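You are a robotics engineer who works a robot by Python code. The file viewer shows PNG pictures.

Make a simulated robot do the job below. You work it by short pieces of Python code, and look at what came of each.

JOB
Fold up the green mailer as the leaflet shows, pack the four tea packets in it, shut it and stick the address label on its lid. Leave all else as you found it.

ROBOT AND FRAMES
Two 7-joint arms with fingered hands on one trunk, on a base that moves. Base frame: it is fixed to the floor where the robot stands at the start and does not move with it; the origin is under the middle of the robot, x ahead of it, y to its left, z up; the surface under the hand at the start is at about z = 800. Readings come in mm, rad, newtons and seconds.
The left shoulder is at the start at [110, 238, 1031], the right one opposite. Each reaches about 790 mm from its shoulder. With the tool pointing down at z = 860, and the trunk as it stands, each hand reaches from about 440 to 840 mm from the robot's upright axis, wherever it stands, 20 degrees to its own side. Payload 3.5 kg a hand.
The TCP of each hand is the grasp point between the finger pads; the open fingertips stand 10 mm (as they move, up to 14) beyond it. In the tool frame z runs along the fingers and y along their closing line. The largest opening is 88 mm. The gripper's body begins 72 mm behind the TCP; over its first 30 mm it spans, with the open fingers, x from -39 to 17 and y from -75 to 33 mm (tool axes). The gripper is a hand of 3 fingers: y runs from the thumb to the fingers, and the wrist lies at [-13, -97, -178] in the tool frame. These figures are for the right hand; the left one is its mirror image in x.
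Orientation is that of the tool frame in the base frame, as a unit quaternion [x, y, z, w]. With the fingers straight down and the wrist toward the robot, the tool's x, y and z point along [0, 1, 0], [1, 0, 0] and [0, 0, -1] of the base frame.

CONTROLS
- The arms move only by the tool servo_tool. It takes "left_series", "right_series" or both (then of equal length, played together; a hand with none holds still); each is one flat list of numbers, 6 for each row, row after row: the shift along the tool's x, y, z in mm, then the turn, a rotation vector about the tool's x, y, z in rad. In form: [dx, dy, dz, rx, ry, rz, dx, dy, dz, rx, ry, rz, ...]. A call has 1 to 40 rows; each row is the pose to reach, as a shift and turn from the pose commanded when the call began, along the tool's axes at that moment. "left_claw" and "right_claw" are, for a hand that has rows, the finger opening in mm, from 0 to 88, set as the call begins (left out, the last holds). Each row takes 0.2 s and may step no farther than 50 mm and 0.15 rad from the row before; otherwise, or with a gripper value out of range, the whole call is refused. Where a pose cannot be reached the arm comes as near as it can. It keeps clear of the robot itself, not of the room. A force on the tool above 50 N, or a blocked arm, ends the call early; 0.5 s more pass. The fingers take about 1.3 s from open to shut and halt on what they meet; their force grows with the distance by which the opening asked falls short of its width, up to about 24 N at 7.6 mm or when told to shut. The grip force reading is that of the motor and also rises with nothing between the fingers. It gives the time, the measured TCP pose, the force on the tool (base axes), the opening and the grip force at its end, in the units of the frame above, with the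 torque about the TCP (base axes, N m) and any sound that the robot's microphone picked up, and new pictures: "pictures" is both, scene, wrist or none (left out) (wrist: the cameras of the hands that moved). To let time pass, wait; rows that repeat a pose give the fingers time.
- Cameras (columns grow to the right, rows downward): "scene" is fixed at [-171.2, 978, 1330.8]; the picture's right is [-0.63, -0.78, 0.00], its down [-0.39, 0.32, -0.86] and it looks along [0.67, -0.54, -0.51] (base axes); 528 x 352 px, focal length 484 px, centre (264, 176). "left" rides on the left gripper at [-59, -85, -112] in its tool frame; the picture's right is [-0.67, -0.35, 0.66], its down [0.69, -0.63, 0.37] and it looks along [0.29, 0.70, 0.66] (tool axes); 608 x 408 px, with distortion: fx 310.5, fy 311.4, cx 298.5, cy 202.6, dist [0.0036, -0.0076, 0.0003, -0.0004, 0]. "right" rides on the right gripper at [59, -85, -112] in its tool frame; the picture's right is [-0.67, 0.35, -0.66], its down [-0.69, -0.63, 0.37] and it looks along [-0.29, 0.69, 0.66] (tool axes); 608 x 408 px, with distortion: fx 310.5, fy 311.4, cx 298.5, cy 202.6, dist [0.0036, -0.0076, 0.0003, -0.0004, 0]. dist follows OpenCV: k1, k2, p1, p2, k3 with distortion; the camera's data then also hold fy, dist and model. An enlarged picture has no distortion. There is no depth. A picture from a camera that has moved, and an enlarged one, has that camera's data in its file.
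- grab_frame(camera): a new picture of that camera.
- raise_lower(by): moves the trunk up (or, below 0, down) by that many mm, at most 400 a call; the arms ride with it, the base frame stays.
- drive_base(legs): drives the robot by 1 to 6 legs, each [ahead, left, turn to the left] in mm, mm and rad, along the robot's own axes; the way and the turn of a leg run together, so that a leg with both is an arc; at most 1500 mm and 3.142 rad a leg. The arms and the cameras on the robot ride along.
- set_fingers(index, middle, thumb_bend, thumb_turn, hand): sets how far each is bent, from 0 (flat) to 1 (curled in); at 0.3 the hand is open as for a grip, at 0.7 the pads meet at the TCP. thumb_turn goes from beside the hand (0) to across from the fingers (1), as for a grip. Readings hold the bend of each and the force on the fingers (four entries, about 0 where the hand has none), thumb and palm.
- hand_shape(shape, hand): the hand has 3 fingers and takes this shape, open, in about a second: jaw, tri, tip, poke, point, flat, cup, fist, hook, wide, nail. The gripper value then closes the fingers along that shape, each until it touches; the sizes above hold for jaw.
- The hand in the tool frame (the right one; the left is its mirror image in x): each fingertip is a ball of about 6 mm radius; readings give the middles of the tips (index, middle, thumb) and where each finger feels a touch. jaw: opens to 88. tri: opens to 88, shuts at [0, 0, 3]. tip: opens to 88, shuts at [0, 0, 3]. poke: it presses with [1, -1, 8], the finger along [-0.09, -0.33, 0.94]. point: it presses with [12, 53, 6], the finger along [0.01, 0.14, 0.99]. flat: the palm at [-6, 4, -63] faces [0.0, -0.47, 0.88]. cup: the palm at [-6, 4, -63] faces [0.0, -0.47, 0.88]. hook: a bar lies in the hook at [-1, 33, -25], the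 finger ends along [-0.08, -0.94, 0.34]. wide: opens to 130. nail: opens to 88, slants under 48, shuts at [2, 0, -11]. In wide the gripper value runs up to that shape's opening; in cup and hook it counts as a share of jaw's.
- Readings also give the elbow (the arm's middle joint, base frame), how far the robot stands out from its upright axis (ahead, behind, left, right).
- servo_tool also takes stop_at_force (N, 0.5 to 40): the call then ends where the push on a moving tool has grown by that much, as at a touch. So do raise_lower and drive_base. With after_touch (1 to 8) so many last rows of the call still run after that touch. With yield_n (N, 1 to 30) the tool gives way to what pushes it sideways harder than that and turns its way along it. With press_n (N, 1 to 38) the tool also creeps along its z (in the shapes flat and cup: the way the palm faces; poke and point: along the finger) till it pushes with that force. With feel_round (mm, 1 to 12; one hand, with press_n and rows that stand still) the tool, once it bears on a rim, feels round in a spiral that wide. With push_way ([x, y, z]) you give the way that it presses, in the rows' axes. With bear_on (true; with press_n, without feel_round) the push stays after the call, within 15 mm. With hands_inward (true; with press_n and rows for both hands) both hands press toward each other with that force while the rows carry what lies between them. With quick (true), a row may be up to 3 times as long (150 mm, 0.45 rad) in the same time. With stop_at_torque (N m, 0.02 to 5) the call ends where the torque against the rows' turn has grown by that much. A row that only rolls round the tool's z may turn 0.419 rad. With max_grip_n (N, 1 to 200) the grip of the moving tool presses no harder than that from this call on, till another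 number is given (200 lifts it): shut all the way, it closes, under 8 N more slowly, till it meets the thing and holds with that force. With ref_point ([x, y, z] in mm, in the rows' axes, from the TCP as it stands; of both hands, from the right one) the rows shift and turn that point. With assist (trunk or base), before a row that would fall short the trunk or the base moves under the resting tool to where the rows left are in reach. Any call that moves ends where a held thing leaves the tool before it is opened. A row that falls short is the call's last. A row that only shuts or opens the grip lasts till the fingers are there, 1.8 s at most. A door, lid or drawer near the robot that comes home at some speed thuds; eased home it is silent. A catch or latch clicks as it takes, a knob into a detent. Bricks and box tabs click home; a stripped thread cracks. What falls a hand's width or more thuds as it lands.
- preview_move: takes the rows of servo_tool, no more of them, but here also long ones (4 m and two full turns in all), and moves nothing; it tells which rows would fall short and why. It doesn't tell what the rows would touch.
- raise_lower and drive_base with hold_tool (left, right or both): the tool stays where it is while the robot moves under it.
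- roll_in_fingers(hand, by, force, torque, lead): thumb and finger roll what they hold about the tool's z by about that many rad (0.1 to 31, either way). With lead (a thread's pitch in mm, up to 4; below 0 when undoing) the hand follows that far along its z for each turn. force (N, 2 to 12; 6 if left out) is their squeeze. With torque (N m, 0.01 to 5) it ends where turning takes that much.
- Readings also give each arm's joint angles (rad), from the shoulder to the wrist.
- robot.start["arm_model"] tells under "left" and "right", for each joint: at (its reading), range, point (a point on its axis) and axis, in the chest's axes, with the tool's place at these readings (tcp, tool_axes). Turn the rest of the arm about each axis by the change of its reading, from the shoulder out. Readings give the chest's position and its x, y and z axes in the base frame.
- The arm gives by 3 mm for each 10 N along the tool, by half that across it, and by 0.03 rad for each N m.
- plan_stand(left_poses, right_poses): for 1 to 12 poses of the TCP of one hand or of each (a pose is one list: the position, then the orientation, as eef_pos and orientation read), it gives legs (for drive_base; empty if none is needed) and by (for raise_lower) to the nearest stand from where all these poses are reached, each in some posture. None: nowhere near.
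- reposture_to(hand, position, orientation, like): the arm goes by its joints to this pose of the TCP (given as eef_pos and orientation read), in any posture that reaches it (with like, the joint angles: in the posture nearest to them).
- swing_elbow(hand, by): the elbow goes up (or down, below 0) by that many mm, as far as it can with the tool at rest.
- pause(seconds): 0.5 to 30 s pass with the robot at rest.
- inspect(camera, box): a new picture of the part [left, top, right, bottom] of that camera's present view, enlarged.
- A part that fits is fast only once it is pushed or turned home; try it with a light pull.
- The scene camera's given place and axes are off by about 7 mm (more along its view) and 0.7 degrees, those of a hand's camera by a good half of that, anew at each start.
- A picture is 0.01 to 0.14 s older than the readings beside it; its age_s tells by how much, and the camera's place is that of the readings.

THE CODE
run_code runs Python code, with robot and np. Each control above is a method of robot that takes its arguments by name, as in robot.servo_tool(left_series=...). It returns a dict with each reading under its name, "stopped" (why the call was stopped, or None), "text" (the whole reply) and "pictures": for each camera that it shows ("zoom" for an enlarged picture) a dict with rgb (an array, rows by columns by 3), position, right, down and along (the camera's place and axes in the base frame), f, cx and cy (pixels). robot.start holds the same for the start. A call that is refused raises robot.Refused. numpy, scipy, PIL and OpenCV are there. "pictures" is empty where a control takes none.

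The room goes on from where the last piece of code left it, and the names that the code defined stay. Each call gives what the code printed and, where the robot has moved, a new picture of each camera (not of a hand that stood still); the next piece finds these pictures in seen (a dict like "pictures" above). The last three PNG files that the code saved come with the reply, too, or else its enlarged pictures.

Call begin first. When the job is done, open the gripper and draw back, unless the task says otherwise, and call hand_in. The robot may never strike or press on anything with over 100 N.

Request:
begin()

```text
The code runs in /workdir/runs/start0.
t: 0.0
left_eef_pos: [447.4, 340.2, 1070.5]
left_orientation: [0.706, 0.708, -0.001, -0.001]
left_wrist_force: [-1.1, -1.2, 0.1]
left_wrist_torque: [-0.02, 0.0, 0.0]
left_gripper_width: 88.0
left_finger_force: 0.1
left_shape: jaw
left_bend: [0.3, 0.3, 0.3, 0.97]
left_finger forces: [0.0, 0.0, 0.1, 0.1, 0.1, 0.0]
left_fingertips: [[-5.2, 49.2, 1.7], [8.5, 50.1, 2.9], [0.0, -49.9, 0.9]]
left_joint angles: [0.913, 2.264, -0.216, 2.105, 2.335, -1.281, 0.976]
left_elbow: [91.8, 479.7, 1212.0]
right_eef_pos: [522.1, -84.3, 1077.6]
right_orientation: [0.707, 0.707, 0.0, 0.0]
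right_wrist_force: [-0.2, -0.8, 0.1]
right_wrist_torque: [0.01, 0.01, -0.03]
right_gripper_width: 87.3
right_finger_force: 0.1
right_shape: jaw
right_bend: [0.3, 0.3, 0.3, 0.97]
right_finger forces: [0.1, 0.0, 0.0, 0.1, 0.0, 0.0]
right_fingertips: [[5.3, 49.0, 2.1], [-8.6, 49.8, 2.1], [-0.2, -50.0, 0.5]]
right_joint angles: [2.299, 1.086, -1.332, 1.892, -2.208, 1.864, -2.407]
right_elbow: [335.3, -366.9, 1208.7]
trunk travel left (down, up): [-125.0, 330.0]
robot x, y, heading: [4.1, -2.0, 0.005]
stands out: [587.0, 238.0, 559.0, 425.0]
chest position: [58.4, 1.7, 1038.0]
chest axes: [[0.9586, -0.0002, -0.2848], [0.0, 1.0, -0.0008], [0.2848, 0.0008, 0.9586]]
at 0 s; pictures: scene, right, left
```

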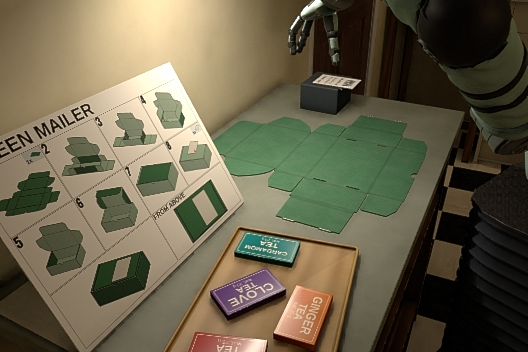

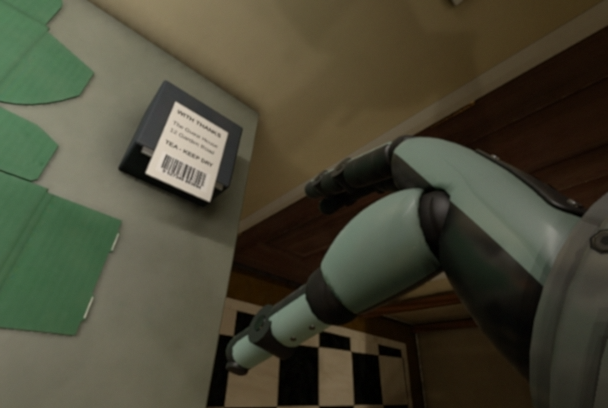

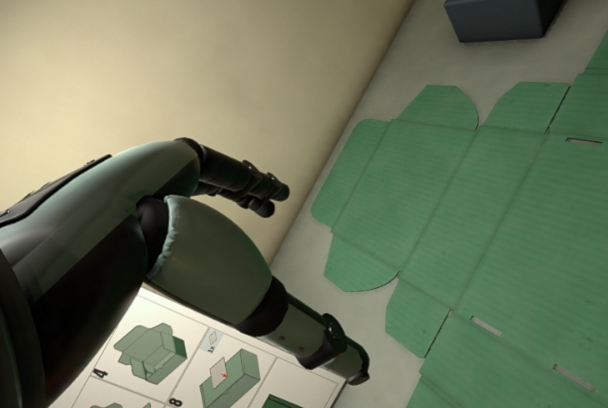

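```python
import os, json
print(robot.start.keys())
print(robot.start['text'] if 'text' in robot.start else '')
print(robot.start['arm_model'])
from PIL import Image
def sv(p,n): Image.fromarray(p['rgb']).save(n)
r=robot.inspect(camera='scene',box=[0,50,260,352]); sv(r['pictures']['zoom'],'a.png'); print(r['pictures']['zoom']['rgb'].shape)
r=robot.inspect(camera='scene',box=[0,120,130,240]); sv(r['pictures']['zoom'],'b.png')
r=robot.inspect(camera='scene',box=[100,70,230,190]); sv(r['pictures']['zoom'],'c.png')
```

```text
dict_keys(['stopped', 'text', 't', 'left_eef_pos', 'left_orientation', 'left_wrist_force', 'left_wrist_torque', 'left_gripper_width', 'left_finger_force', 'left_shape', 'left_bend', 'left_finger forces', 'left_fingertips', 'left_joint angles', 'left_elbow', 'right_eef_pos', 'right_orientation', 'right_wrist_force', 'right_wrist_torque', 'right_gripper_width', 'right_finger_force', 'right_shape', 'right_bend', 'right_finger forces', 'right_fingertips', 'right_joint angles', 'right_elbow', 'trunk travel left (down, up)', 'robot x, y, heading', 'stands out', 'chest position', 'chest axes', 'pictures', 'arm_model'])
t: 0.0
left_eef_pos: [447.4, 340.2, 1070.5]
left_orientation: [0.706, 0.708, -0.001, -0.001]
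left_wrist_force: [-1.1, -1.2, 0.1]
left_wrist_torque: [-0.02, 0.0, 0.0]
left_gripper_width: 88.0
left_finger_force: 0.1
left_shape: jaw
left_bend: [0.3, 0.3, 0.3, 0.97]
left_finger forces: [0.0, 0.0, 0.1, 0.1, 0.1, 0.0]
left_fingertips: [[-5.2, 49.2, 1.7], [8.5, 50.1, 2.9], [0.0, -49.9, 0.9]]
left_joint angles: [0.913, 2.264, -0.216, 2.105, 2.335, -1.281, 0.976]
left_elbow: [91.8, 479.7, 1212.0]
right_eef_pos: [522.1, -84.3, 1077.6]
right_orientation: [0.707, 0.707, 0.0, 0.0]
right_wrist_force: [-0.2, -0.8, 0.1]
right_wrist_torque: [0.01, 0.01, -0.03]
right_gripper_width: 87.3
right_finger_force: 0.1
right_shape: jaw
right_bend: [0.3, 0.3, 0.3, 0.97]
right_finger forces: [0.1, 0.0, 0.0, 0.1, 0.0, 0.0]
right_fingertips: [[5.3, 49.0, 2.1], [-8.6, 49.8, 2.1], [-0.2, -50.0, 0.5]]
right_joint angles: [2.299, 1.086, -1.332, 1.892, -2.208, 1.864, -2.407]
right_elbow: [335.3, -366.9, 1208.7]
trunk travel left (down, up): [-125.0, 330.0]
robot x, y, heading: [4.1, -2.0, 0.005]
stands out: [587.0, 238.0, 559.0, 425.0]
chest position: [58.4, 1.7, 1038.0]
chest axes: [[0.9586, -0.0002, -0.2848], [0.0, 1.0, -0.0008], [0.2848, 0.0008, 0.9586]]
{'left': {'at': [0.91368, 2.26387, -0.21607, 2.10504, 2.33595, -1.2816, 0.97564], 'range': [[-1.15192, 2.96706], [-0.40143, 2.56563], [-2.56563, 2.56563], [0.03491, 2.51327], [-2.86234, 2.86234], [-2.86234, 2.86234], [-3.00197, 3.00197]], 'point': [[36.0, 172.2, 0.6], [51.7, 237.3, 8.1], [24.2, 310.7, 52.9], [-18.5, 478.7, 176.2], [58.3, 450.4, 226.2], [214.2, 350.7, 285.8], [258.5, 350.7, 253.3]], 'axis': [[0.0013, -0.9551, -0.2963], [0.6082, -0.2344, 0.7584], [0.3052, -0.8129, -0.4961], [0.5854, 0.571, -0.5756], [-0.8019, 0.5127, -0.3069], [-0.827, -0.4865, -0.2817], [-0.8059, -0.001, 0.5921]], 'slides': [False, False, False, False, False, False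, False], 'tcp': [358.1, 338.2, 143.3], 'tool_axes': [[-0.0013, 1.0, -0.0001], [0.9578, 0.0013, 0.2873], [0.2873, 0.0003, -0.9578]]}, 'right': {'at': [2.29808, 1.08559, -1.33151, 1.89246, -2.20871, 1.86366, -2.40716], 'range': [[-1.15192, 2.96706], [-0.40143, 2.56563], [-2.56563, 2.56563], [0.03491, 2.51327], [-2.86234, 2.86234], [-2.86234, 2.86234], [-3.00197, 3.00197]], 'point': [[36.1, -173.9, 0.3], [50.9, -231.5, 32.0], [98.4, -280.0, 91.5], [219.5, -368.9, 242.2], [252.6, -287.2, 280.0], [285.6, -98.6, 314.1], [329.9, -98.6, 281.5]], 'axis': [[-0.0008, -0.9556, 0.2948], [0.6674, -0.22, -0.7114], [0.5259, -0.5371, 0.6595], [-0.7734, 0.0208, 0.6336], [0.1696, 0.9698, 0.1751], [0.0587, 0.6433, -0.7633], [0.8055, 0.001, -0.5925]], 'slides': [False, False, False, False, False, False, False], 'tcp': [429.4, -85.7, 171.5], 'tool_axes': [[-0.0006, 1.0, 0.0008], [0.958, 0.0004, 0.2867], [0.2867, 0.0009, -0.958]]}}
(352, 528, 3)
at 0 s; pictures: a.png, b.png, c.png
```

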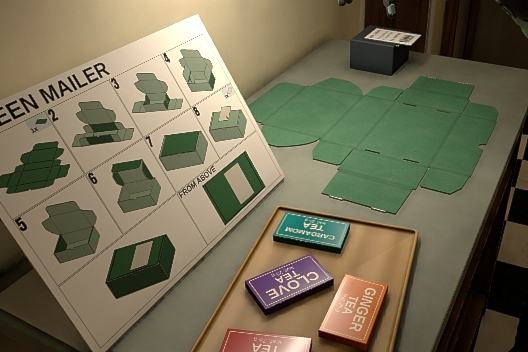

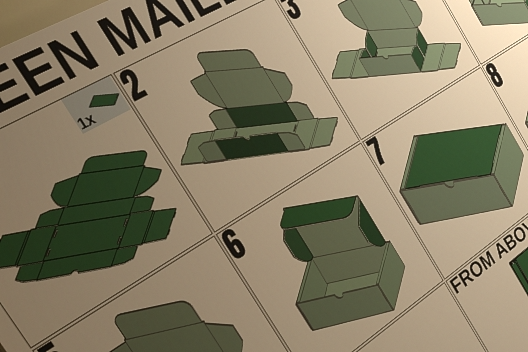

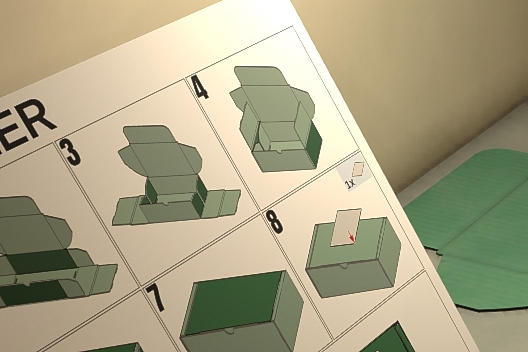

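```python
def zoom(cam,box,n=None):
    r=robot.inspect(camera=cam,box=box); p=r['pictures']['zoom']
    if n: sv(p,n)
    return p
boxes=[[0,160,70,230],[48,125,128,185],[100,105,170,155],[140,85,205,135],[20,215,110,285],[85,180,155,240],[125,155,195,200],[165,125,225,180]]
ims=[zoom('scene',b)['rgb'] for b in boxes]
print([i.shape for i in ims])
Image.fromarray(np.vstack([np.hstack(ims[0:2]),np.hstack(ims[2:4])])).save('a.png')
Image.fromarray(np.vstack([np.hstack(ims[4:6]),np.hstack(ims[6:8])])).save('b.png')
ims2=[zoom('scene',b)['rgb'] for b in [[70,240,170,320],[150,170,250,250],[290,60,380,120],[190,220,370,352]]]
Image.fromarray(np.vstack([np.hstack(ims2[0:2]),np.hstack(ims2[2:4])])).save('c.png')
```

```text
[(352, 528, 3), (352, 528, 3), (352, 528, 3), (352, 528, 3), (352, 528, 3), (352, 528, 3), (352, 528, 3), (352, 528, 3)]
at 0 s; pictures: a.png, b.png, c.png
```

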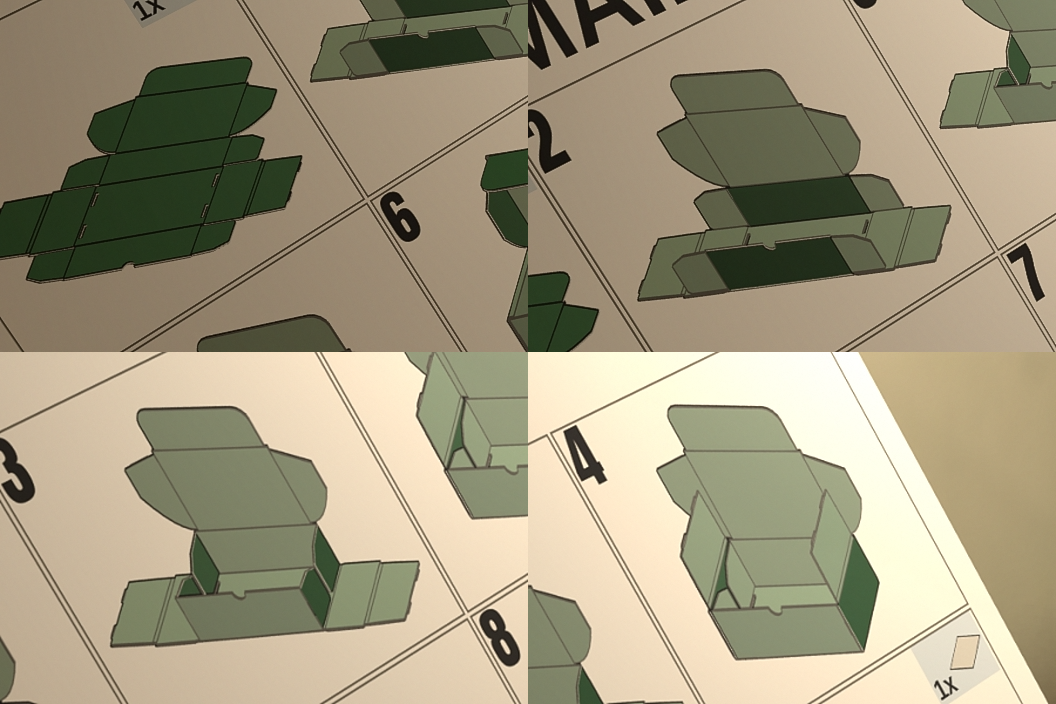

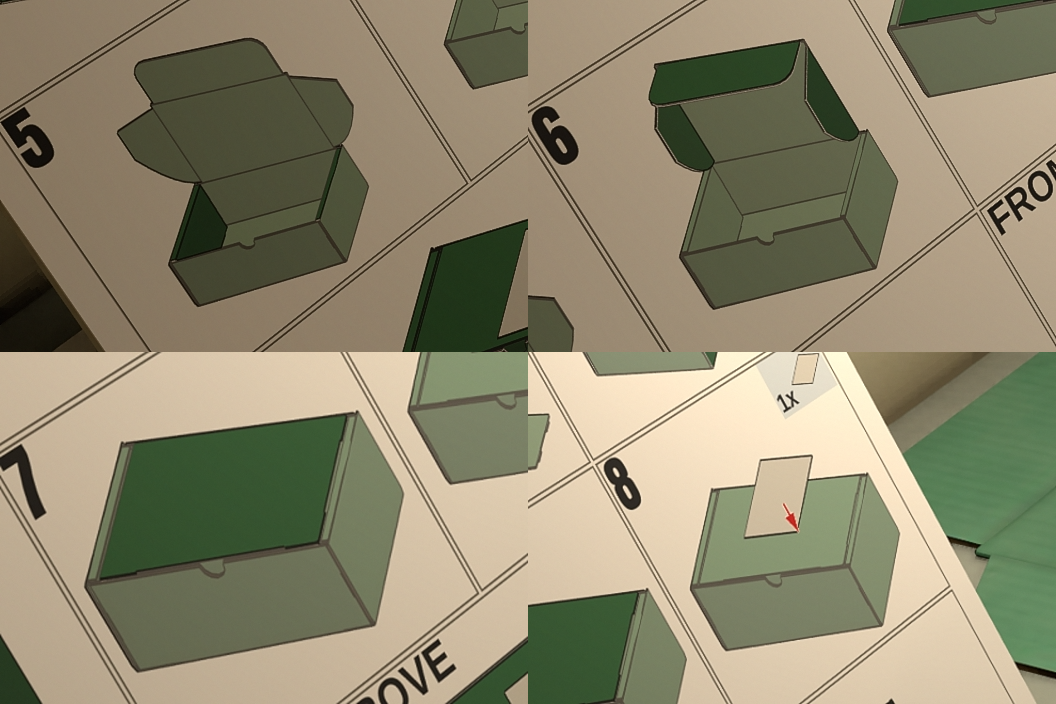

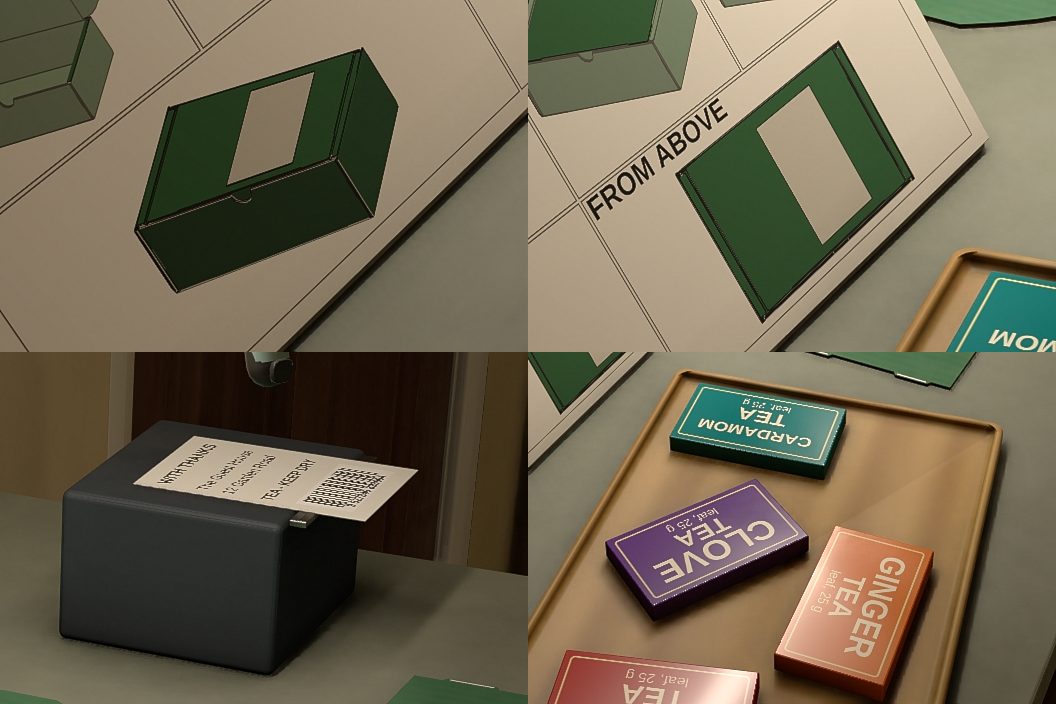

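```python
import cv2
from scipy.spatial.transform import Rotation as Rot, Slerp
print({k:(v if k!='rgb' else v.shape) for k,v in robot.start['pictures']['left'].items()})
print({k:(v if k!='rgb' else v.shape) for k,v in robot.start['pictures']['scene'].items()})
def proj(p,P):
    P=np.asarray(P,float); d=P-np.array(p['position'])
    x=d@np.array(p['right']); y=d@np.array(p['down']); z=d@np.array(p['along'])
    z=np.where(z<1,np.nan,z)
    x=x/z;y=y/z
    if p.get('dist') is not None:
        k1,k2,p1,p2,k3=p['dist']; r2=x*x+y*y; k=1+k1*r2+k2*r2*r2+k3*r2**3
        x,y=x*k+2*p1*x*y+p2*(r2+2*x*x), y*k+p1*(r2+2*y*y)+2*p2*x*y
        x=np.where(r2>2.5,np.nan,x)
    return np.stack([p['cx']+p['f']*x,p['cy']+p.get('fy',p['f'])*y],-1)
def ray(p,u,v):
    x=(u-p['cx'])/p['f'];y=(v-p['cy'])/p.get('fy',p['f'])
    if p.get('dist') is not None:
        q=cv2.undistortPoints(np.array([[[x,y]]],float),np.eye(3),np.array(p['dist'],float))[0,0]; x,y=q
    d=np.array(p['right'])*x+np.array(p['down'])*y+np.array(p['along'])
    return np.array(p['position'],float),d/np.linalg.norm(d)
def hit(p,u,v,z=800):
    o,d=ray(p,u,v); return o+d*(z-o[2])/d[2]
def tri(obs):
    A=np.zeros((3,3));b=np.zeros(3)
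    for p,u,v in obs:
        o,d=ray(p,u,v);M=np.eye(3)-np.outer(d,d);A+=M;b+=M@o
    X=np.linalg.solve(A,b)
    return X,[np.round(proj(p,X)-[u,v],1).tolist() for p,u,v in obs]
def ortho(p,x0,x1,y0,y1,z=800,s=1.5,grid=50,name=None):
    xs=x1-np.arange(int((x1-x0)*s))/s; ys=y1-np.arange(int((y1-y0)*s))/s
    X,Y=np.meshgrid(xs,ys,indexing='ij')
    uv=np.nan_to_num(proj(p,np.stack([X,Y,np.full_like(X,z)],-1)),nan=-10).astype(np.float32)
    im=cv2.remap(p['rgb'],uv[...,0],uv[...,1],cv2.INTER_CUBIC)
    if grid:
        for x in np.arange(np.ceil(x0/grid)*grid,x1,grid):
            r=int(round((x1-x)*s)); cv2.putText(im,str(int(x)),(2,r-2),0,0.4,(255,255,0),1)
            for y in np.arange(np.ceil(y0/grid)*grid,y1,grid):
                c=int(round((y1-y)*s)); cv2.drawMarker(im,(c,r),(255,255,0),0,5,1)
        for y in np.arange(np.ceil(y0/grid)*grid,y1,grid):
            c=int(round((y1-y)*s)); cv2.putText(im,str(int(y)),(c-10,12),0,0.4,(255,255,0),1)
    if name: Image.fromarray(im).save(name)
    return im
P0=robot.start['pictures']
ortho(P0['scene'],200,950,-400,900,s=0.9,grid=100,name='a.png')
z=zoom('scene',[200,100,440,245])
ortho(z,300,900,-120,480,s=1.6,name='b.png')
ortho(P0['left'],300,900,-120,480,s=1.6,name='c.png');
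```

```text
{'position': array([ 360.3,  281.2, 1182.9]), 'right': array([-0.3473, -0.6719, -0.6541]), 'down': array([-0.6311,  0.6834, -0.3669]), 'along': array([ 0.6937,  0.2853, -0.6614]), 'f': 310.5, 'cx': 298.5, 'cy': 202.6, 'fy': 311.4, 'dist': array([ 0.0036, -0.0076,  0.0003, -0.0004,  0.    ]), 'model': 'radial', 'age_s': 0.028, 'rgb': (408, 608, 3)}
{'position': array([-171.2,  978. , 1330.8]), 'right': array([-0.6277, -0.7784,  0.    ]), 'down': array([-0.3943,  0.318 , -0.8622]), 'along': array([ 0.6712, -0.5413, -0.5065]), 'f': 483.6, 'cx': 264.0, 'cy': 176.0, 'age_s': 0.059, 'rgb': (352, 528, 3)}
at 0 s; pictures: a.png, b.png, c.png
```

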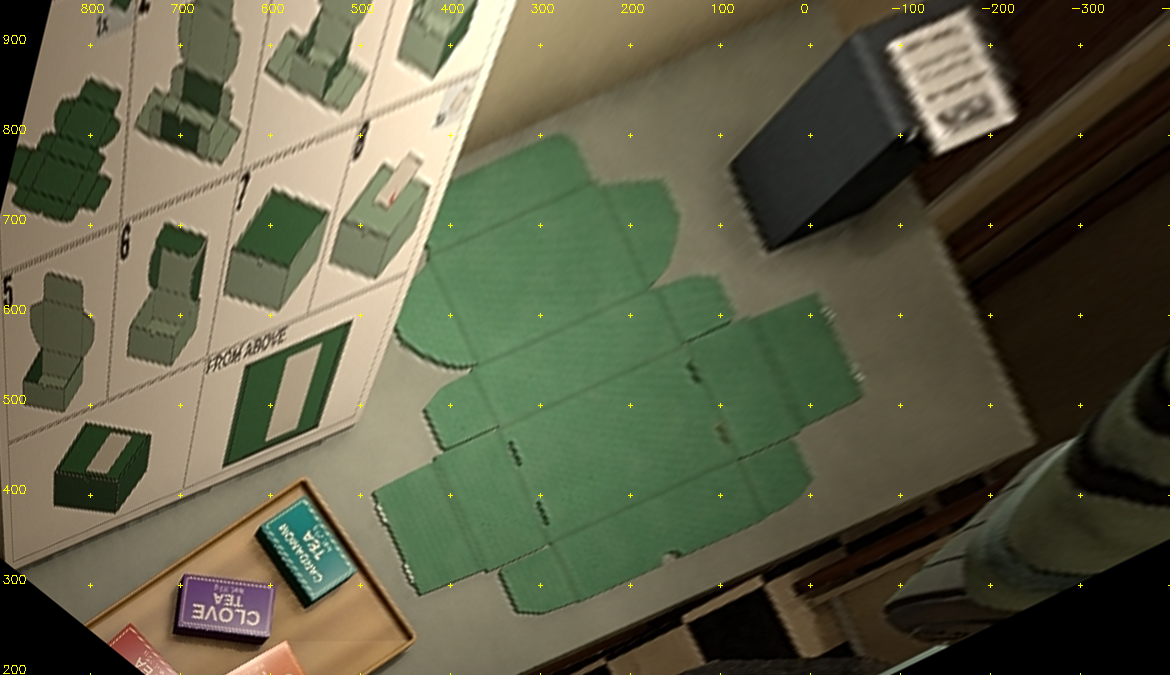

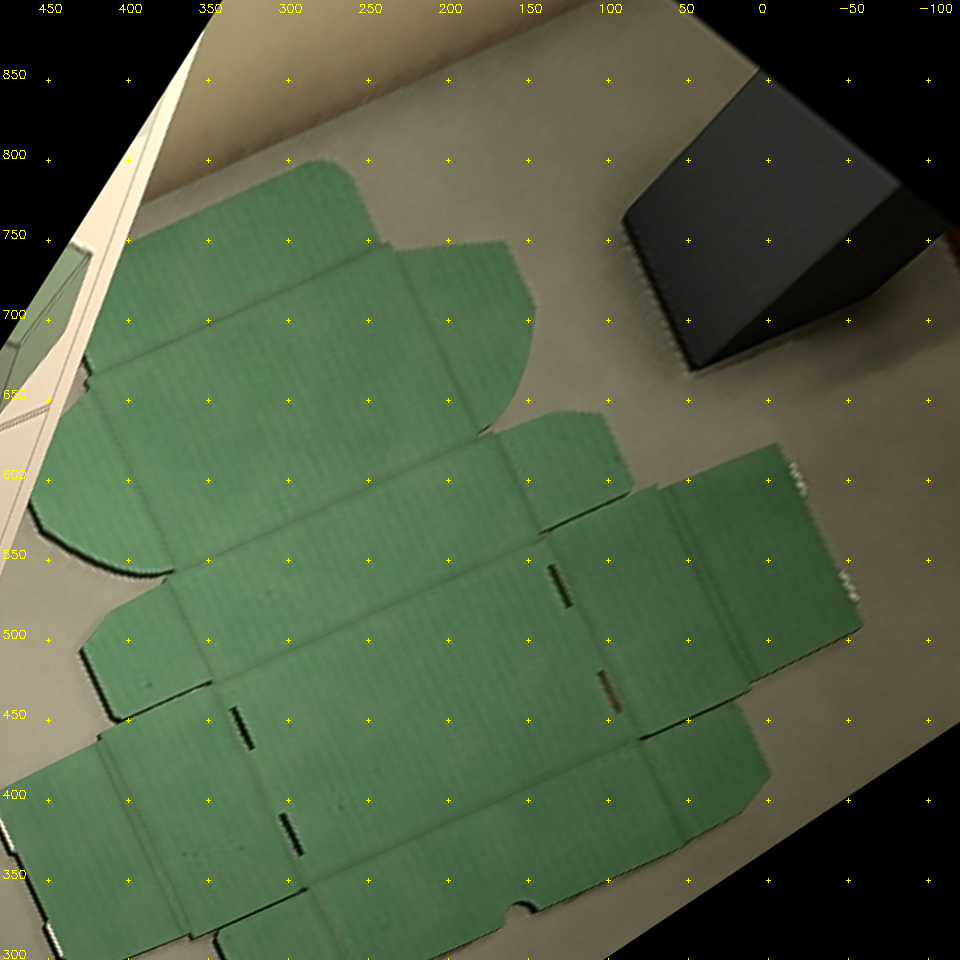

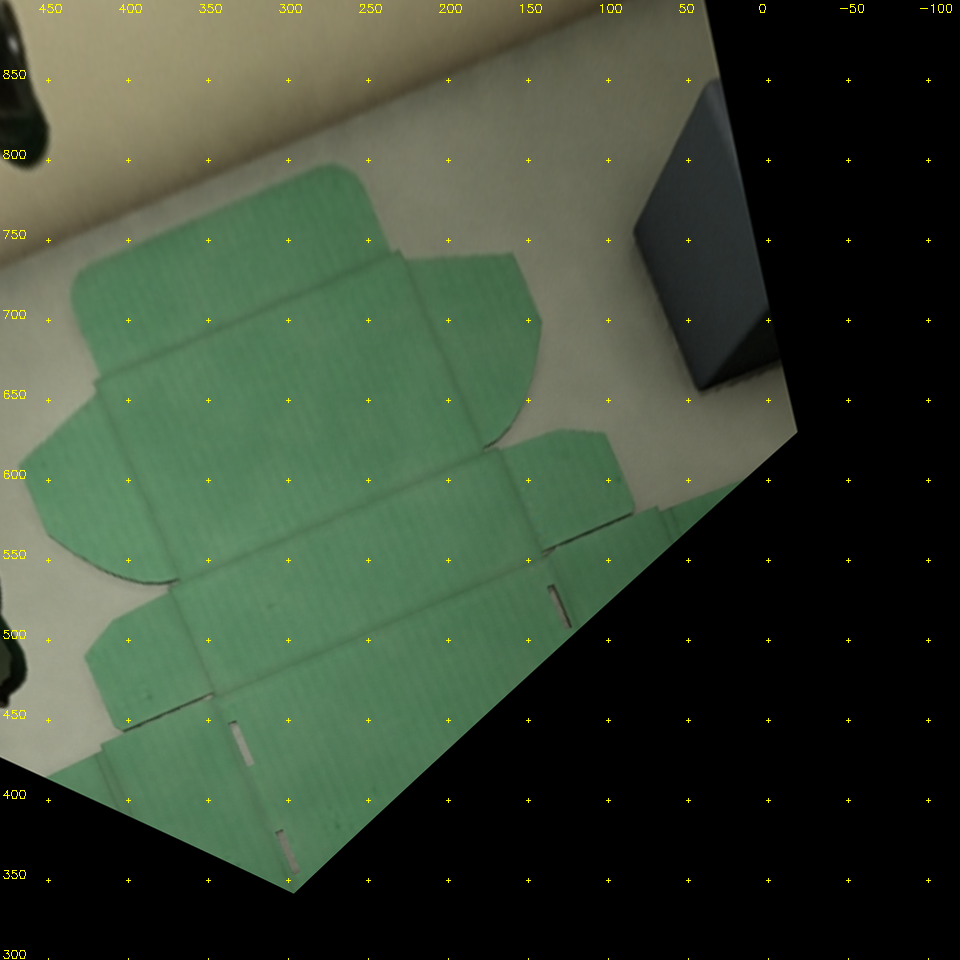

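```python
import time
S=dict(robot.start)
CMD={}
def meas(h): return np.array(S[h+'_eef_pos'],float),Rot.from_quat(S[h+'_orientation']).as_matrix()
def upd(r):
    for k,v in r.items():
        if k not in('pictures',): S[k]=v
    return r
for h in('left','right'): CMD[h]=meas(h)
AM=robot.start['arm_model']
def fk(h,q,chest=None,full=False):
    m=AM[h]; R=np.eye(3); t=np.zeros(3); pts=[];axs=[]
    for i in range(7):
        a=np.array(m['axis'][i]);a/=np.linalg.norm(a);p=np.array(m['point'][i])
        pts.append(R@p+t);axs.append(R@a)
        Ri=Rot.from_rotvec(a*(q[i]-m['at'][i])).as_matrix()
        t=t+R@(p-Ri@p); R=R@Ri
    P=R@np.array(m['tcp'])+t; Rt=R@np.array(m['tool_axes']).T
    cp,ca=chest if chest else (np.array(S['chest position']),np.array(S['chest axes']).T)
    if full: return cp+ca@P,ca@Rt,cp+np.array(pts)@ca.T,np.array(axs)@ca.T
    return cp+ca@P,ca@Rt
for h in('left','right'):
    P,R,pts,axs=fk(h,S[h+'_joint angles'],full=True); print(P,np.round(R,2)); print(np.round(pts)); print(np.round((pts-P)@R))
r=robot.preview_move(left_series=[0,0,200,0,0,0]); print(r['text']); print(r.keys())
```

```text
[ 442.62634309  340.06670036 1073.01806424] [[-0.  1.  0.]
 [ 1.  0. -0.]
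 [-0.  0. -1.]]
[[  93.  174. 1028.]
 [ 110.  239. 1031.]
 [  97.  312. 1082.]
 [  91.  481. 1212.]
 [ 179.  452. 1238.]
 [ 345.  353. 1251.]
 [ 378.  353. 1207.]]
[[-166. -350.   44.]
 [-100. -333.   41.]
 [ -27. -346.  -10.]
 [ 141. -351. -140.]
 [ 113. -263. -166.]
 [  13.  -97. -178.]
 [  13.  -64. -134.]]
[ 518.83991263  -84.10725105 1080.45267999] [[ 0.  1.  0.]
 [ 1. -0.  0.]
 [ 0.  0. -1.]]
[[  93. -172. 1028.]
 [ 116. -230. 1054.]
 [ 179. -278. 1098.]
 [ 338. -367. 1208.]
 [ 380. -285. 1235.]
 [ 422.  -97. 1258.]
 [ 455.  -97. 1214.]]
[[ -88. -426.   52.]
 [-146. -403.   25.]
 [-194. -340.  -18.]
 [-283. -181. -128.]
 [-201. -138. -155.]
 [ -13.  -97. -178.]
 [ -13.  -64. -134.]]
every row is in reach
left fingertips at the last pose, as now bent (base frame): [[494.0, 334.0, 870.0], [495.0, 348.0, 869.0], [395.0, 339.0, 871.0]]
dict_keys(['stopped', 'text', 'every row is in reach', 'left fingertips at the last pose, as now bent (base frame)', 'pictures'])
at 0 s; pictures: scene
```

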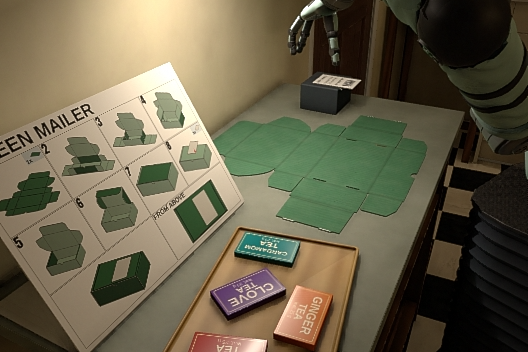

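```python
r=upd(robot.drive_base(legs=[[0,0,0.385],[-90,20,0]])); print(r['text'])
for h in('left','right'): CMD[h]=meas(h)
```

```text
t: 2.9
left_eef_pos: [195.5, 466.9, 1069.6]
left_orientation: [0.557, 0.83, -0.001, 0.0]
left_wrist_force: [-0.6, 0.3, 0.0]
left_wrist_torque: [-0.01, 0.0, 0.04]
left_gripper_width: 88.0
left_finger_force: 0.0
left_shape: jaw
left_bend: [0.3, 0.3, 0.3, 0.97]
left_finger forces: [0.0, 0.1, 0.1, 0.0, 0.1, 0.1]
left_fingertips: [[-5.2, 49.2, 1.7], [8.5, 50.1, 2.9], [0.0, -49.9, 0.9]]
left_joint angles: [0.908, 2.262, -0.213, 2.103, 2.335, -1.283, 0.976]
left_elbow: [-185.3, 461.5, 1211.2]
right_eef_pos: [427.1, 104.0, 1076.4]
right_orientation: [0.559, 0.829, -0.003, 0.0]
right_wrist_force: [0.9, 0.8, -0.2]
right_wrist_torque: [0.03, 0.03, 0.01]
right_gripper_width: 87.4
right_finger_force: 0.1
right_shape: jaw
right_bend: [0.3, 0.3, 0.3, 0.97]
right_finger forces: [0.1, 0.0, 0.0, 0.1, 0.1, 0.0]
right_fingertips: [[5.3, 49.0, 2.1], [-8.6, 49.8, 2.1], [-0.2, -50.0, 0.5]]
right_joint angles: [2.297, 1.086, -1.333, 1.89, -2.208, 1.862, -2.41]
right_elbow: [359.6, -227.5, 1207.0]
trunk travel left (down, up): [-125.0, 330.0]
robot x, y, heading: [-89.9, -14.3, 0.39]
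stands out: [588.0, 263.0, 559.0, 425.0]
chest position: [-37.9, 7.7, 1039.2]
chest axes: [[0.8881, 0.3605, -0.2851], [-0.3763, 0.9265, -0.0008], [0.2639, 0.108, 0.9585]]
at 3 s; pictures: scene, right, left
```

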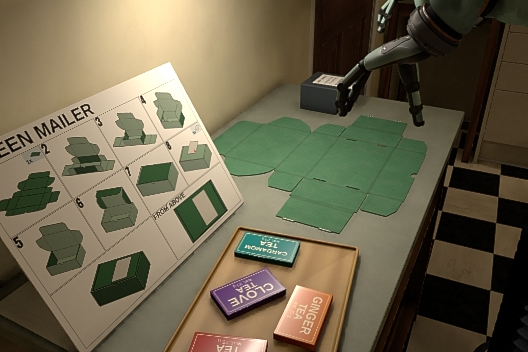

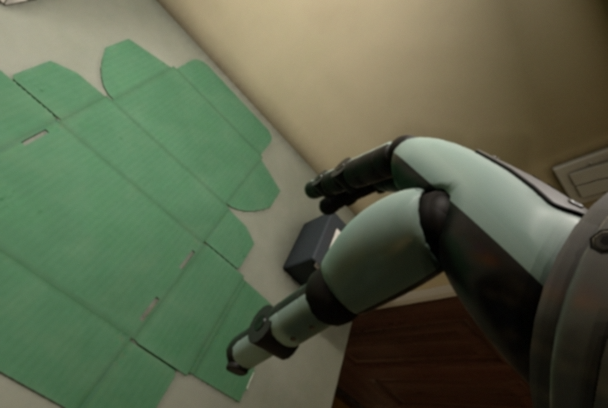

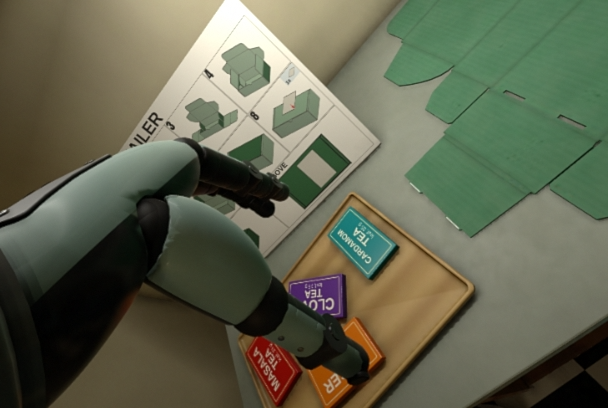

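```python
TH=0.39
WO=np.array([450.,215.,800.]); WR=Rot.from_euler('z',TH).as_matrix()
def w2b(p): return WO+np.asarray(p,float)@WR.T
def b2w(p): return (np.asarray(p,float)-WO)@WR
def camW(p):
    q=dict(p); q['position']=b2w(p['position'])
    for k in('right','down','along'): q[k]=np.array(p[k])@WR
    return q
R0=np.array([[0,1,0],[1,0,0],[0,0,-1.]])
def ori(yaw=0,pitch=0,roll=0):
    # deg. pitch>0: fingers tip toward tool +y (forward); roll>0: fingers tip toward tool +x (left)
    return Rot.from_euler('z',yaw,degrees=True).as_matrix()@R0@Rot.from_euler('x',-pitch,degrees=True).as_matrix()@Rot.from_euler('y',roll,degrees=True).as_matrix()
def pose(h):
    p,R=meas(h); return b2w(p),WR.T@R
def force(h): return np.array(S[h+'_wrist_force'])@WR
def cmdpose(h):
    p,R=pose(h); F=force(h)
    if np.linalg.norm(F)>2.5:
        Ft=R.T@F; p=p-R@(Ft*np.array([.15,.15,.3]))
    return p,R
def tips(h):
    p,R=pose(h); return p+np.array(S[h+'_fingertips'])@R.T
def interp(start,wps,step=30,rstep=0.12):
    out=[];p0,R0_=start
    for w in wps:
        p1,R1=np.array(w[0],float),w[1]
        if R1 is None: R1=R0_
        rv=Rot.from_matrix(R0_.T@R1).as_rotvec()
        n=max(1,int(np.ceil(max(np.linalg.norm(p1-p0)/step,np.linalg.norm(rv)/rstep)-1e-6)))
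        for i in range(1,n+1): out.append((p0+(p1-p0)*i/n,R0_@Rot.from_rotvec(rv*i/n).as_matrix()))
        p0,R0_=p1,R1
    return out
def rows(start,path):
    p0,R=start;o=[]
    for p,R1 in path: o+=list(R.T@(p-p0))+list(Rot.from_matrix(R.T@R1).as_rotvec())
    return [round(float(x),5) for x in o]
def st(h):
    p,R=pose(h)
    print(h,'p',np.round(p,1),'z',np.round(R[:,2],2),'y',np.round(R[:,1],2),'F',np.round(force(h),1),'w',S[h+'_gripper_width'],'ff',S[h+'_finger forces'],S[h+'_shape'],'q',np.round(S[h+'_joint angles'],2).tolist())
KNOWN=set(robot.start.keys())
def extra(r):
    if r.get('stopped'): print('STOPPED:',r['stopped'])
    for l in r['text'].split('\n'):
        k=l.split(':')[0]
        if k not in KNOWN and l.strip() and 'stopped' not in k.lower(): print('  >',l)
def go(left=None,right=None,step=30,rstep=0.12,hold=0,quiet=False,**kw):
    W={h:w for h,w in(('left',left),('right',right)) if w is not None}
    paths={}
    for h,w in W.items():
        if isinstance(w,tuple): w=[w]
        paths[h]=interp(cmdpose(h),w,step,rstep)
    n=max(len(v) for v in paths.values())+hold
    for h in paths: paths[h]+=[paths[h][-1]]*(n-len(paths[h]))
    i=0
    while i<n:
        a={}; m=40
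        for h in paths:
            s=cmdpose(h); seg=paths[h][i:i+m]
            a[h+'_series']=rows(s,seg)
        r=upd(robot.servo_tool(**a,**kw)); extra(r); i+=m
        if r.get('stopped'): break
    if not quiet:
        for h in W: st(h)
    return r
def preview(h,wps):
    if isinstance(wps,tuple): wps=[wps]
    s=cmdpose(h); r=robot.preview_move(**{h+'_series':rows(s,[(np.array(p,float),R) for p,R in wps])}); print(r['text']); return r
def grab(cam): return camW(robot.grab_frame(camera=cam)['pictures'][cam])
def zoomW(cam,box,n=None): return camW(zoom(cam,box,n))
st('left');st('right')
L=camW(seen['left']);Rr=camW(seen['right']);Sc=camW(seen['scene'])
ortho(L,-200,400,-320,320,z=3,s=1.6,name='a.png');ortho(Rr,-200,400,-320,320,z=3,s=1.6,name='b.png')
ortho(L,-350,400,-100,900,z=3,s=1.1,name='c.png');
```

```text
left p [-139.6  329.7  269.6] z [-0. -0. -1.] y [ 1. -0. -0.] F [-0.4  0.5  0. ] w 88.0 ff [0.0, 0.1, 0.1, 0.0, 0.1, 0.1] jaw q [0.91, 2.26, -0.21, 2.1, 2.34, -1.28, 0.98]
right p [-63.4 -94.  276.4] z [-0. -0. -1.] y [ 1.   -0.01 -0.  ] F [ 1.1  0.4 -0.2] w 87.4 ff [0.1, 0.0, 0.0, 0.1, 0.1, 0.0] jaw q [2.3, 1.09, -1.33, 1.89, -2.21, 1.86, -2.41]
at 3 s; pictures: a.png, b.png, c.png
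```

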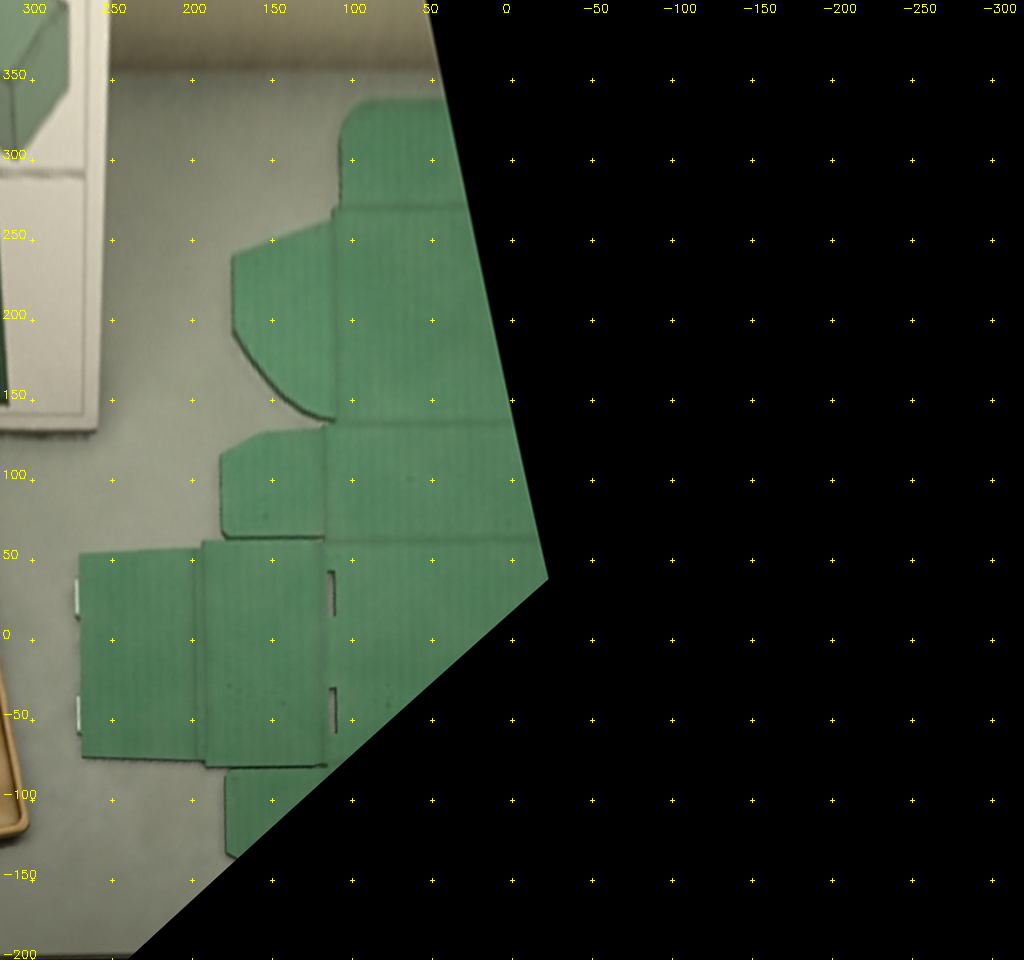

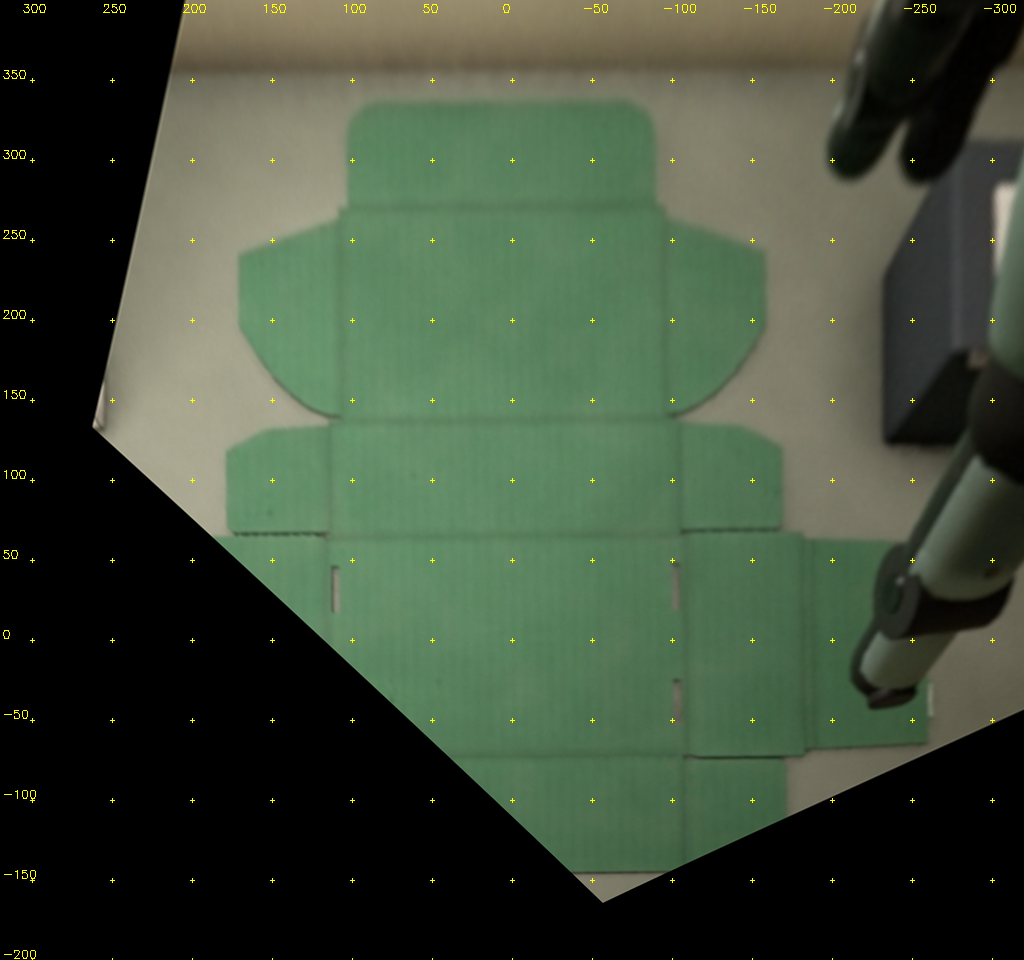

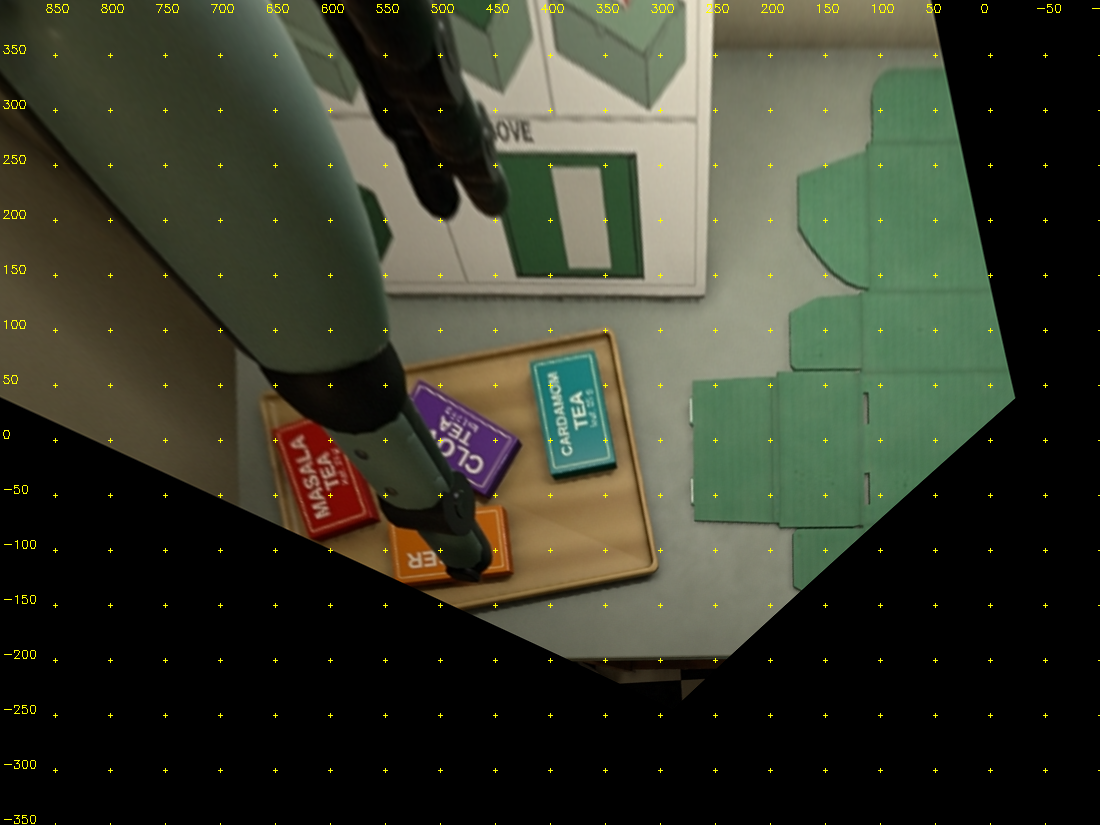

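```python
go(left=([-100,170,150],ori()),right=([-100,-60,120],ori()))
r=upd(robot.hand_shape(shape='nail',hand='right')); extra(r); print(S['right_fingertips'],S['right_bend'],S['right_gripper_width'])
r=go(right=([-100,-60,120],ori()),right_claw=30,hold=2); print(S['right_fingertips'],S['right_bend'],S['right_gripper_width'])
Sc=grab('scene'); L=grab('left'); Rr=grab('right')
c=proj(Sc,pose('right')[0]);print(c); zoom('scene',[c[0]-60,c[1]-55,c[0]+60,c[1]+25],'a.png')
c=proj(L,pose('right')[0]);print(c)
c=proj(Rr,pose('right')[0]);print(c); zoom('right',[c[0]-90,c[1]-60,c[0]+90,c[1]+60],'b.png');
```

```text
> left joints allow a turn about the tool's z of: [1.745, -0.524]
  > right joints allow a turn about the tool's z of: [5.585, -1.047]
left p [-101.3  169.3  152.5] z [ 0.  0. -1.] y [ 1. -0.  0.] F [-0.5  0.8  0.3] w 88.0 ff [0.0, 0.0, 0.0, 0.1, 0.0, 0.1] jaw q [-0.23, 2.54, 0.73, 2.21, 1.79, -0.98, 1.7]
right p [-103.3  -61.2  122.7] z [ 0.01  0.   -1.  ] y [1.   0.   0.01] F [0.7 0.6 0.1] w 87.4 ff [0.0, 0.0, 0.1, 0.1, 0.0, 0.0] jaw q [2.06, 0.96, -1.44, 2.2, -2.51, 1.78, -1.95]
[[0.3, 48.1, 2.2], [-8.6, -3.1, -35.6], [-0.2, -50.0, 0.5]] [0.31, 0.9, 0.3, 0.97] 86.0
  > left_mean force: [-0.01, 0.11, -0.09]
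  > right_mean force: [-0.2, -0.11, 0.01]
  > right joints allow a turn about the tool's z of: [5.585, -1.047]
right p [-100.2  -59.3  119.5] z [-0. -0. -1.] y [ 1. -0. -0.] F [0.  0.  0.1] w 30.3 ff [0.0, 0.1, 0.0, 0.0, 0.0, 0.1] nail q [2.06, 0.94, -1.45, 2.18, -2.5, 1.78, -1.95]
[[0.8, 19.6, -10.2], [-8.0, -3.8, -40.2], [1.3, -23.2, -11.1]] [0.67, 0.93, 0.45, 1.0] 30.3
[412.72536608 113.38532769]
[          nan -104.84917356]
[289.32004212 260.20153654]
at 8 s; pictures: scene, right, left, a.png, b.png
```

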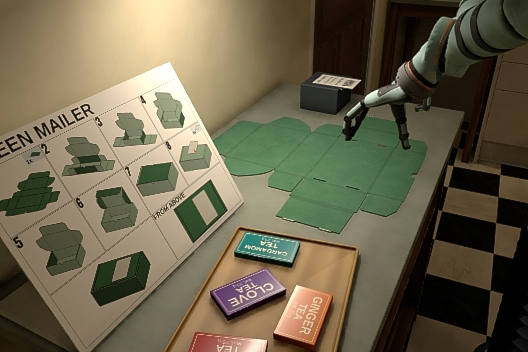

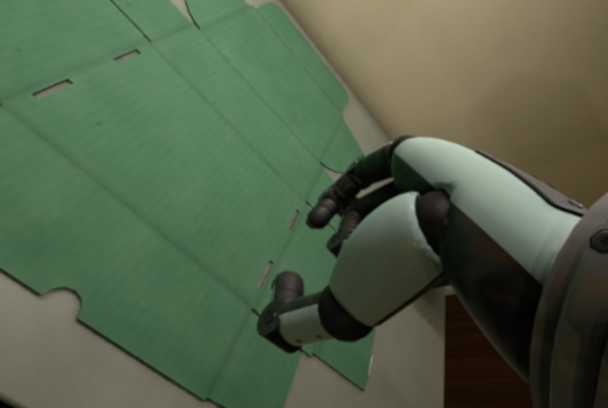

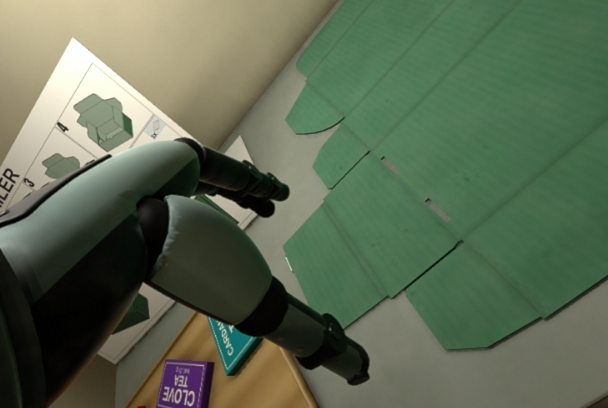

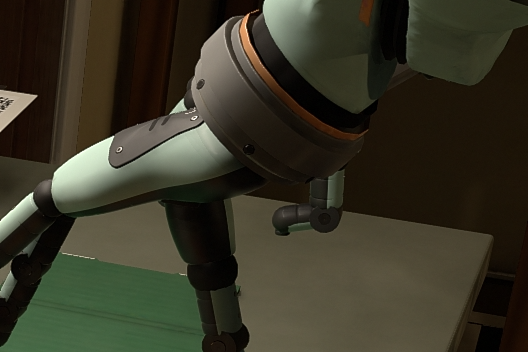

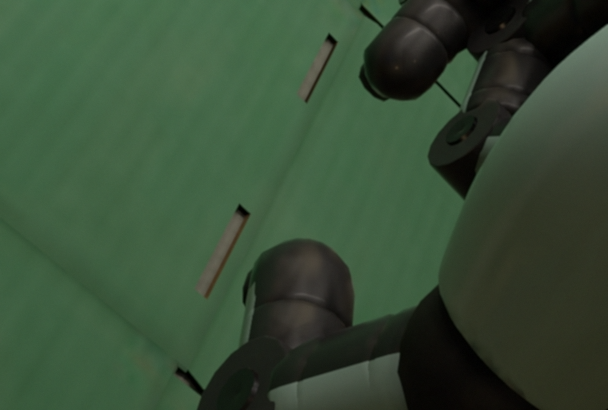

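```python
CAM={'left':(np.array([-59,-85,-112.]),np.array([[-0.67,-0.35,0.66],[0.69,-0.63,0.37],[0.29,0.70,0.66]])),
     'right':(np.array([59,-85,-112.]),np.array([[-0.67,0.35,-0.66],[-0.69,-0.63,0.37],[-0.29,0.69,0.66]]))}
def vcam(h,p,R):
    o,A=CAM[h]; return dict(position=np.array(p)+R@o,right=R@A[0],down=R@A[1],along=R@A[2],f=310.5,fy=311.4,cx=298.5,cy=202.6)
from scipy.optimize import least_squares
def ik(h,p,R,q0=None,wq=0.3):
    pb=w2b(p);Rb=WR@R; rg=np.array(AM[h]['range'])
    q0=np.clip(np.array(S[h+'_joint angles'] if q0 is None else q0,float),rg[:,0]+0.021,rg[:,1]-0.021)
    def f(q):
        P,Rt=fk(h,q); return np.r_[P-pb,200*Rot.from_matrix(Rb.T@Rt).as_rotvec(),wq*(q-q0)]
    s=least_squares(f,q0,bounds=(rg[:,0]+0.02,rg[:,1]-0.02)); return s.x,np.linalg.norm(s.fun[:6])
R=ori(-70,25,0); p=[-100,70,110]
v=vcam('left',p,R); print(v['position'],v['along'],proj(v,pose('right')[0]))
preview('left',(p,R))
print(ik('left',p,R))
```

```text
[-197.97870711  166.68982575  175.5839199 ] [ 0.58489274 -0.75907631 -0.30233036] [327.09327051 129.0051711 ]
every row is in reach
left fingertips at the last pose, as now bent (base frame): [[356.0, 205.0, 928.0], [368.0, 214.0, 928.0], [299.0, 275.0, 887.0]]
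(array([-0.68242066,  2.54317736,  0.78665252,  2.02567098,  0.78983985,
        0.33618679,  0.86969513]), np.float64(0.00189998957391461))
at 8 s; pictures: scene
```

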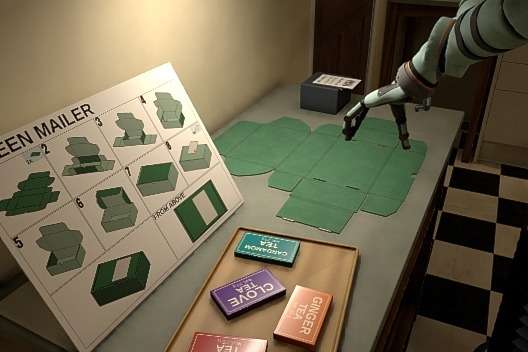

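```python
KNOWN|={'left joints allow a turn about the tool\'s z of','right joints allow a turn about the tool\'s z of','left_mean force','right_mean force'}
R=ori(-80,32,0); p=[-20,100,130]
go(left=(p,R))
ims=[]
for w in (48,30,10):
    go(right=([-100,-60,120],ori()),right_claw=w,hold=2,quiet=True); print(S['right_fingertips'],S['right_bend'],S['right_gripper_width'])
    L=grab('left'); c=proj(L,pose('right')[0]+[0,0,25]); ims.append(zoom('left',[c[0]-100,c[1]-67,c[0]+100,c[1]+67])['rgb'])
for i,n in enumerate('abc'): Image.fromarray(ims[i]).save(n+'.png')
```

```text
> left hand out of reach, approached as far as the arm can: row 11 (row 11: joint 1, 5 at its end (1 is at the shoulder); short by 8.0 mm and 0.105 rad)
left p [-38.  117.8 135.5] z [ 0.14 -0.4  -0.9 ] y [ 0.45 -0.79  0.42] F [-0.3  0.9 -0.3] w 88.0 ff [0.1, 0.1, 0.0, 0.1, 0.1, 0.0] jaw q [-1.17, 2.38, 1.4, 1.8, 2.84, -0.42, -0.85]
[[0.1, 30.0, -10.3], [-8.5, -4.1, -38.8], [0.2, -31.4, -10.6]] [0.55, 0.93, 0.38, 1.0] 48.2
Traceback (most recent call last):
  File "code9", line 7, in <module>
    L=grab('left'); c=proj(L,pose('right')[0]+[0,0,25]); ims.append(zoom('left',[c[0]-100,c[1]-67,c[0]+100,c[1]+67])['rgb'])
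                                                                    ~~~~^^^^^^^^^^^^^^^^^^^^^^^^^^^^^^^^^^^^^^^^^^^^
  File "code2", line 2, in zoom
    r=robot.inspect(camera=cam,box=box); p=r['pictures']['zoom']
Refused: -24.885314952153124 is not a number from 0 to 408
at 12 s; pictures: scene, right, left
```

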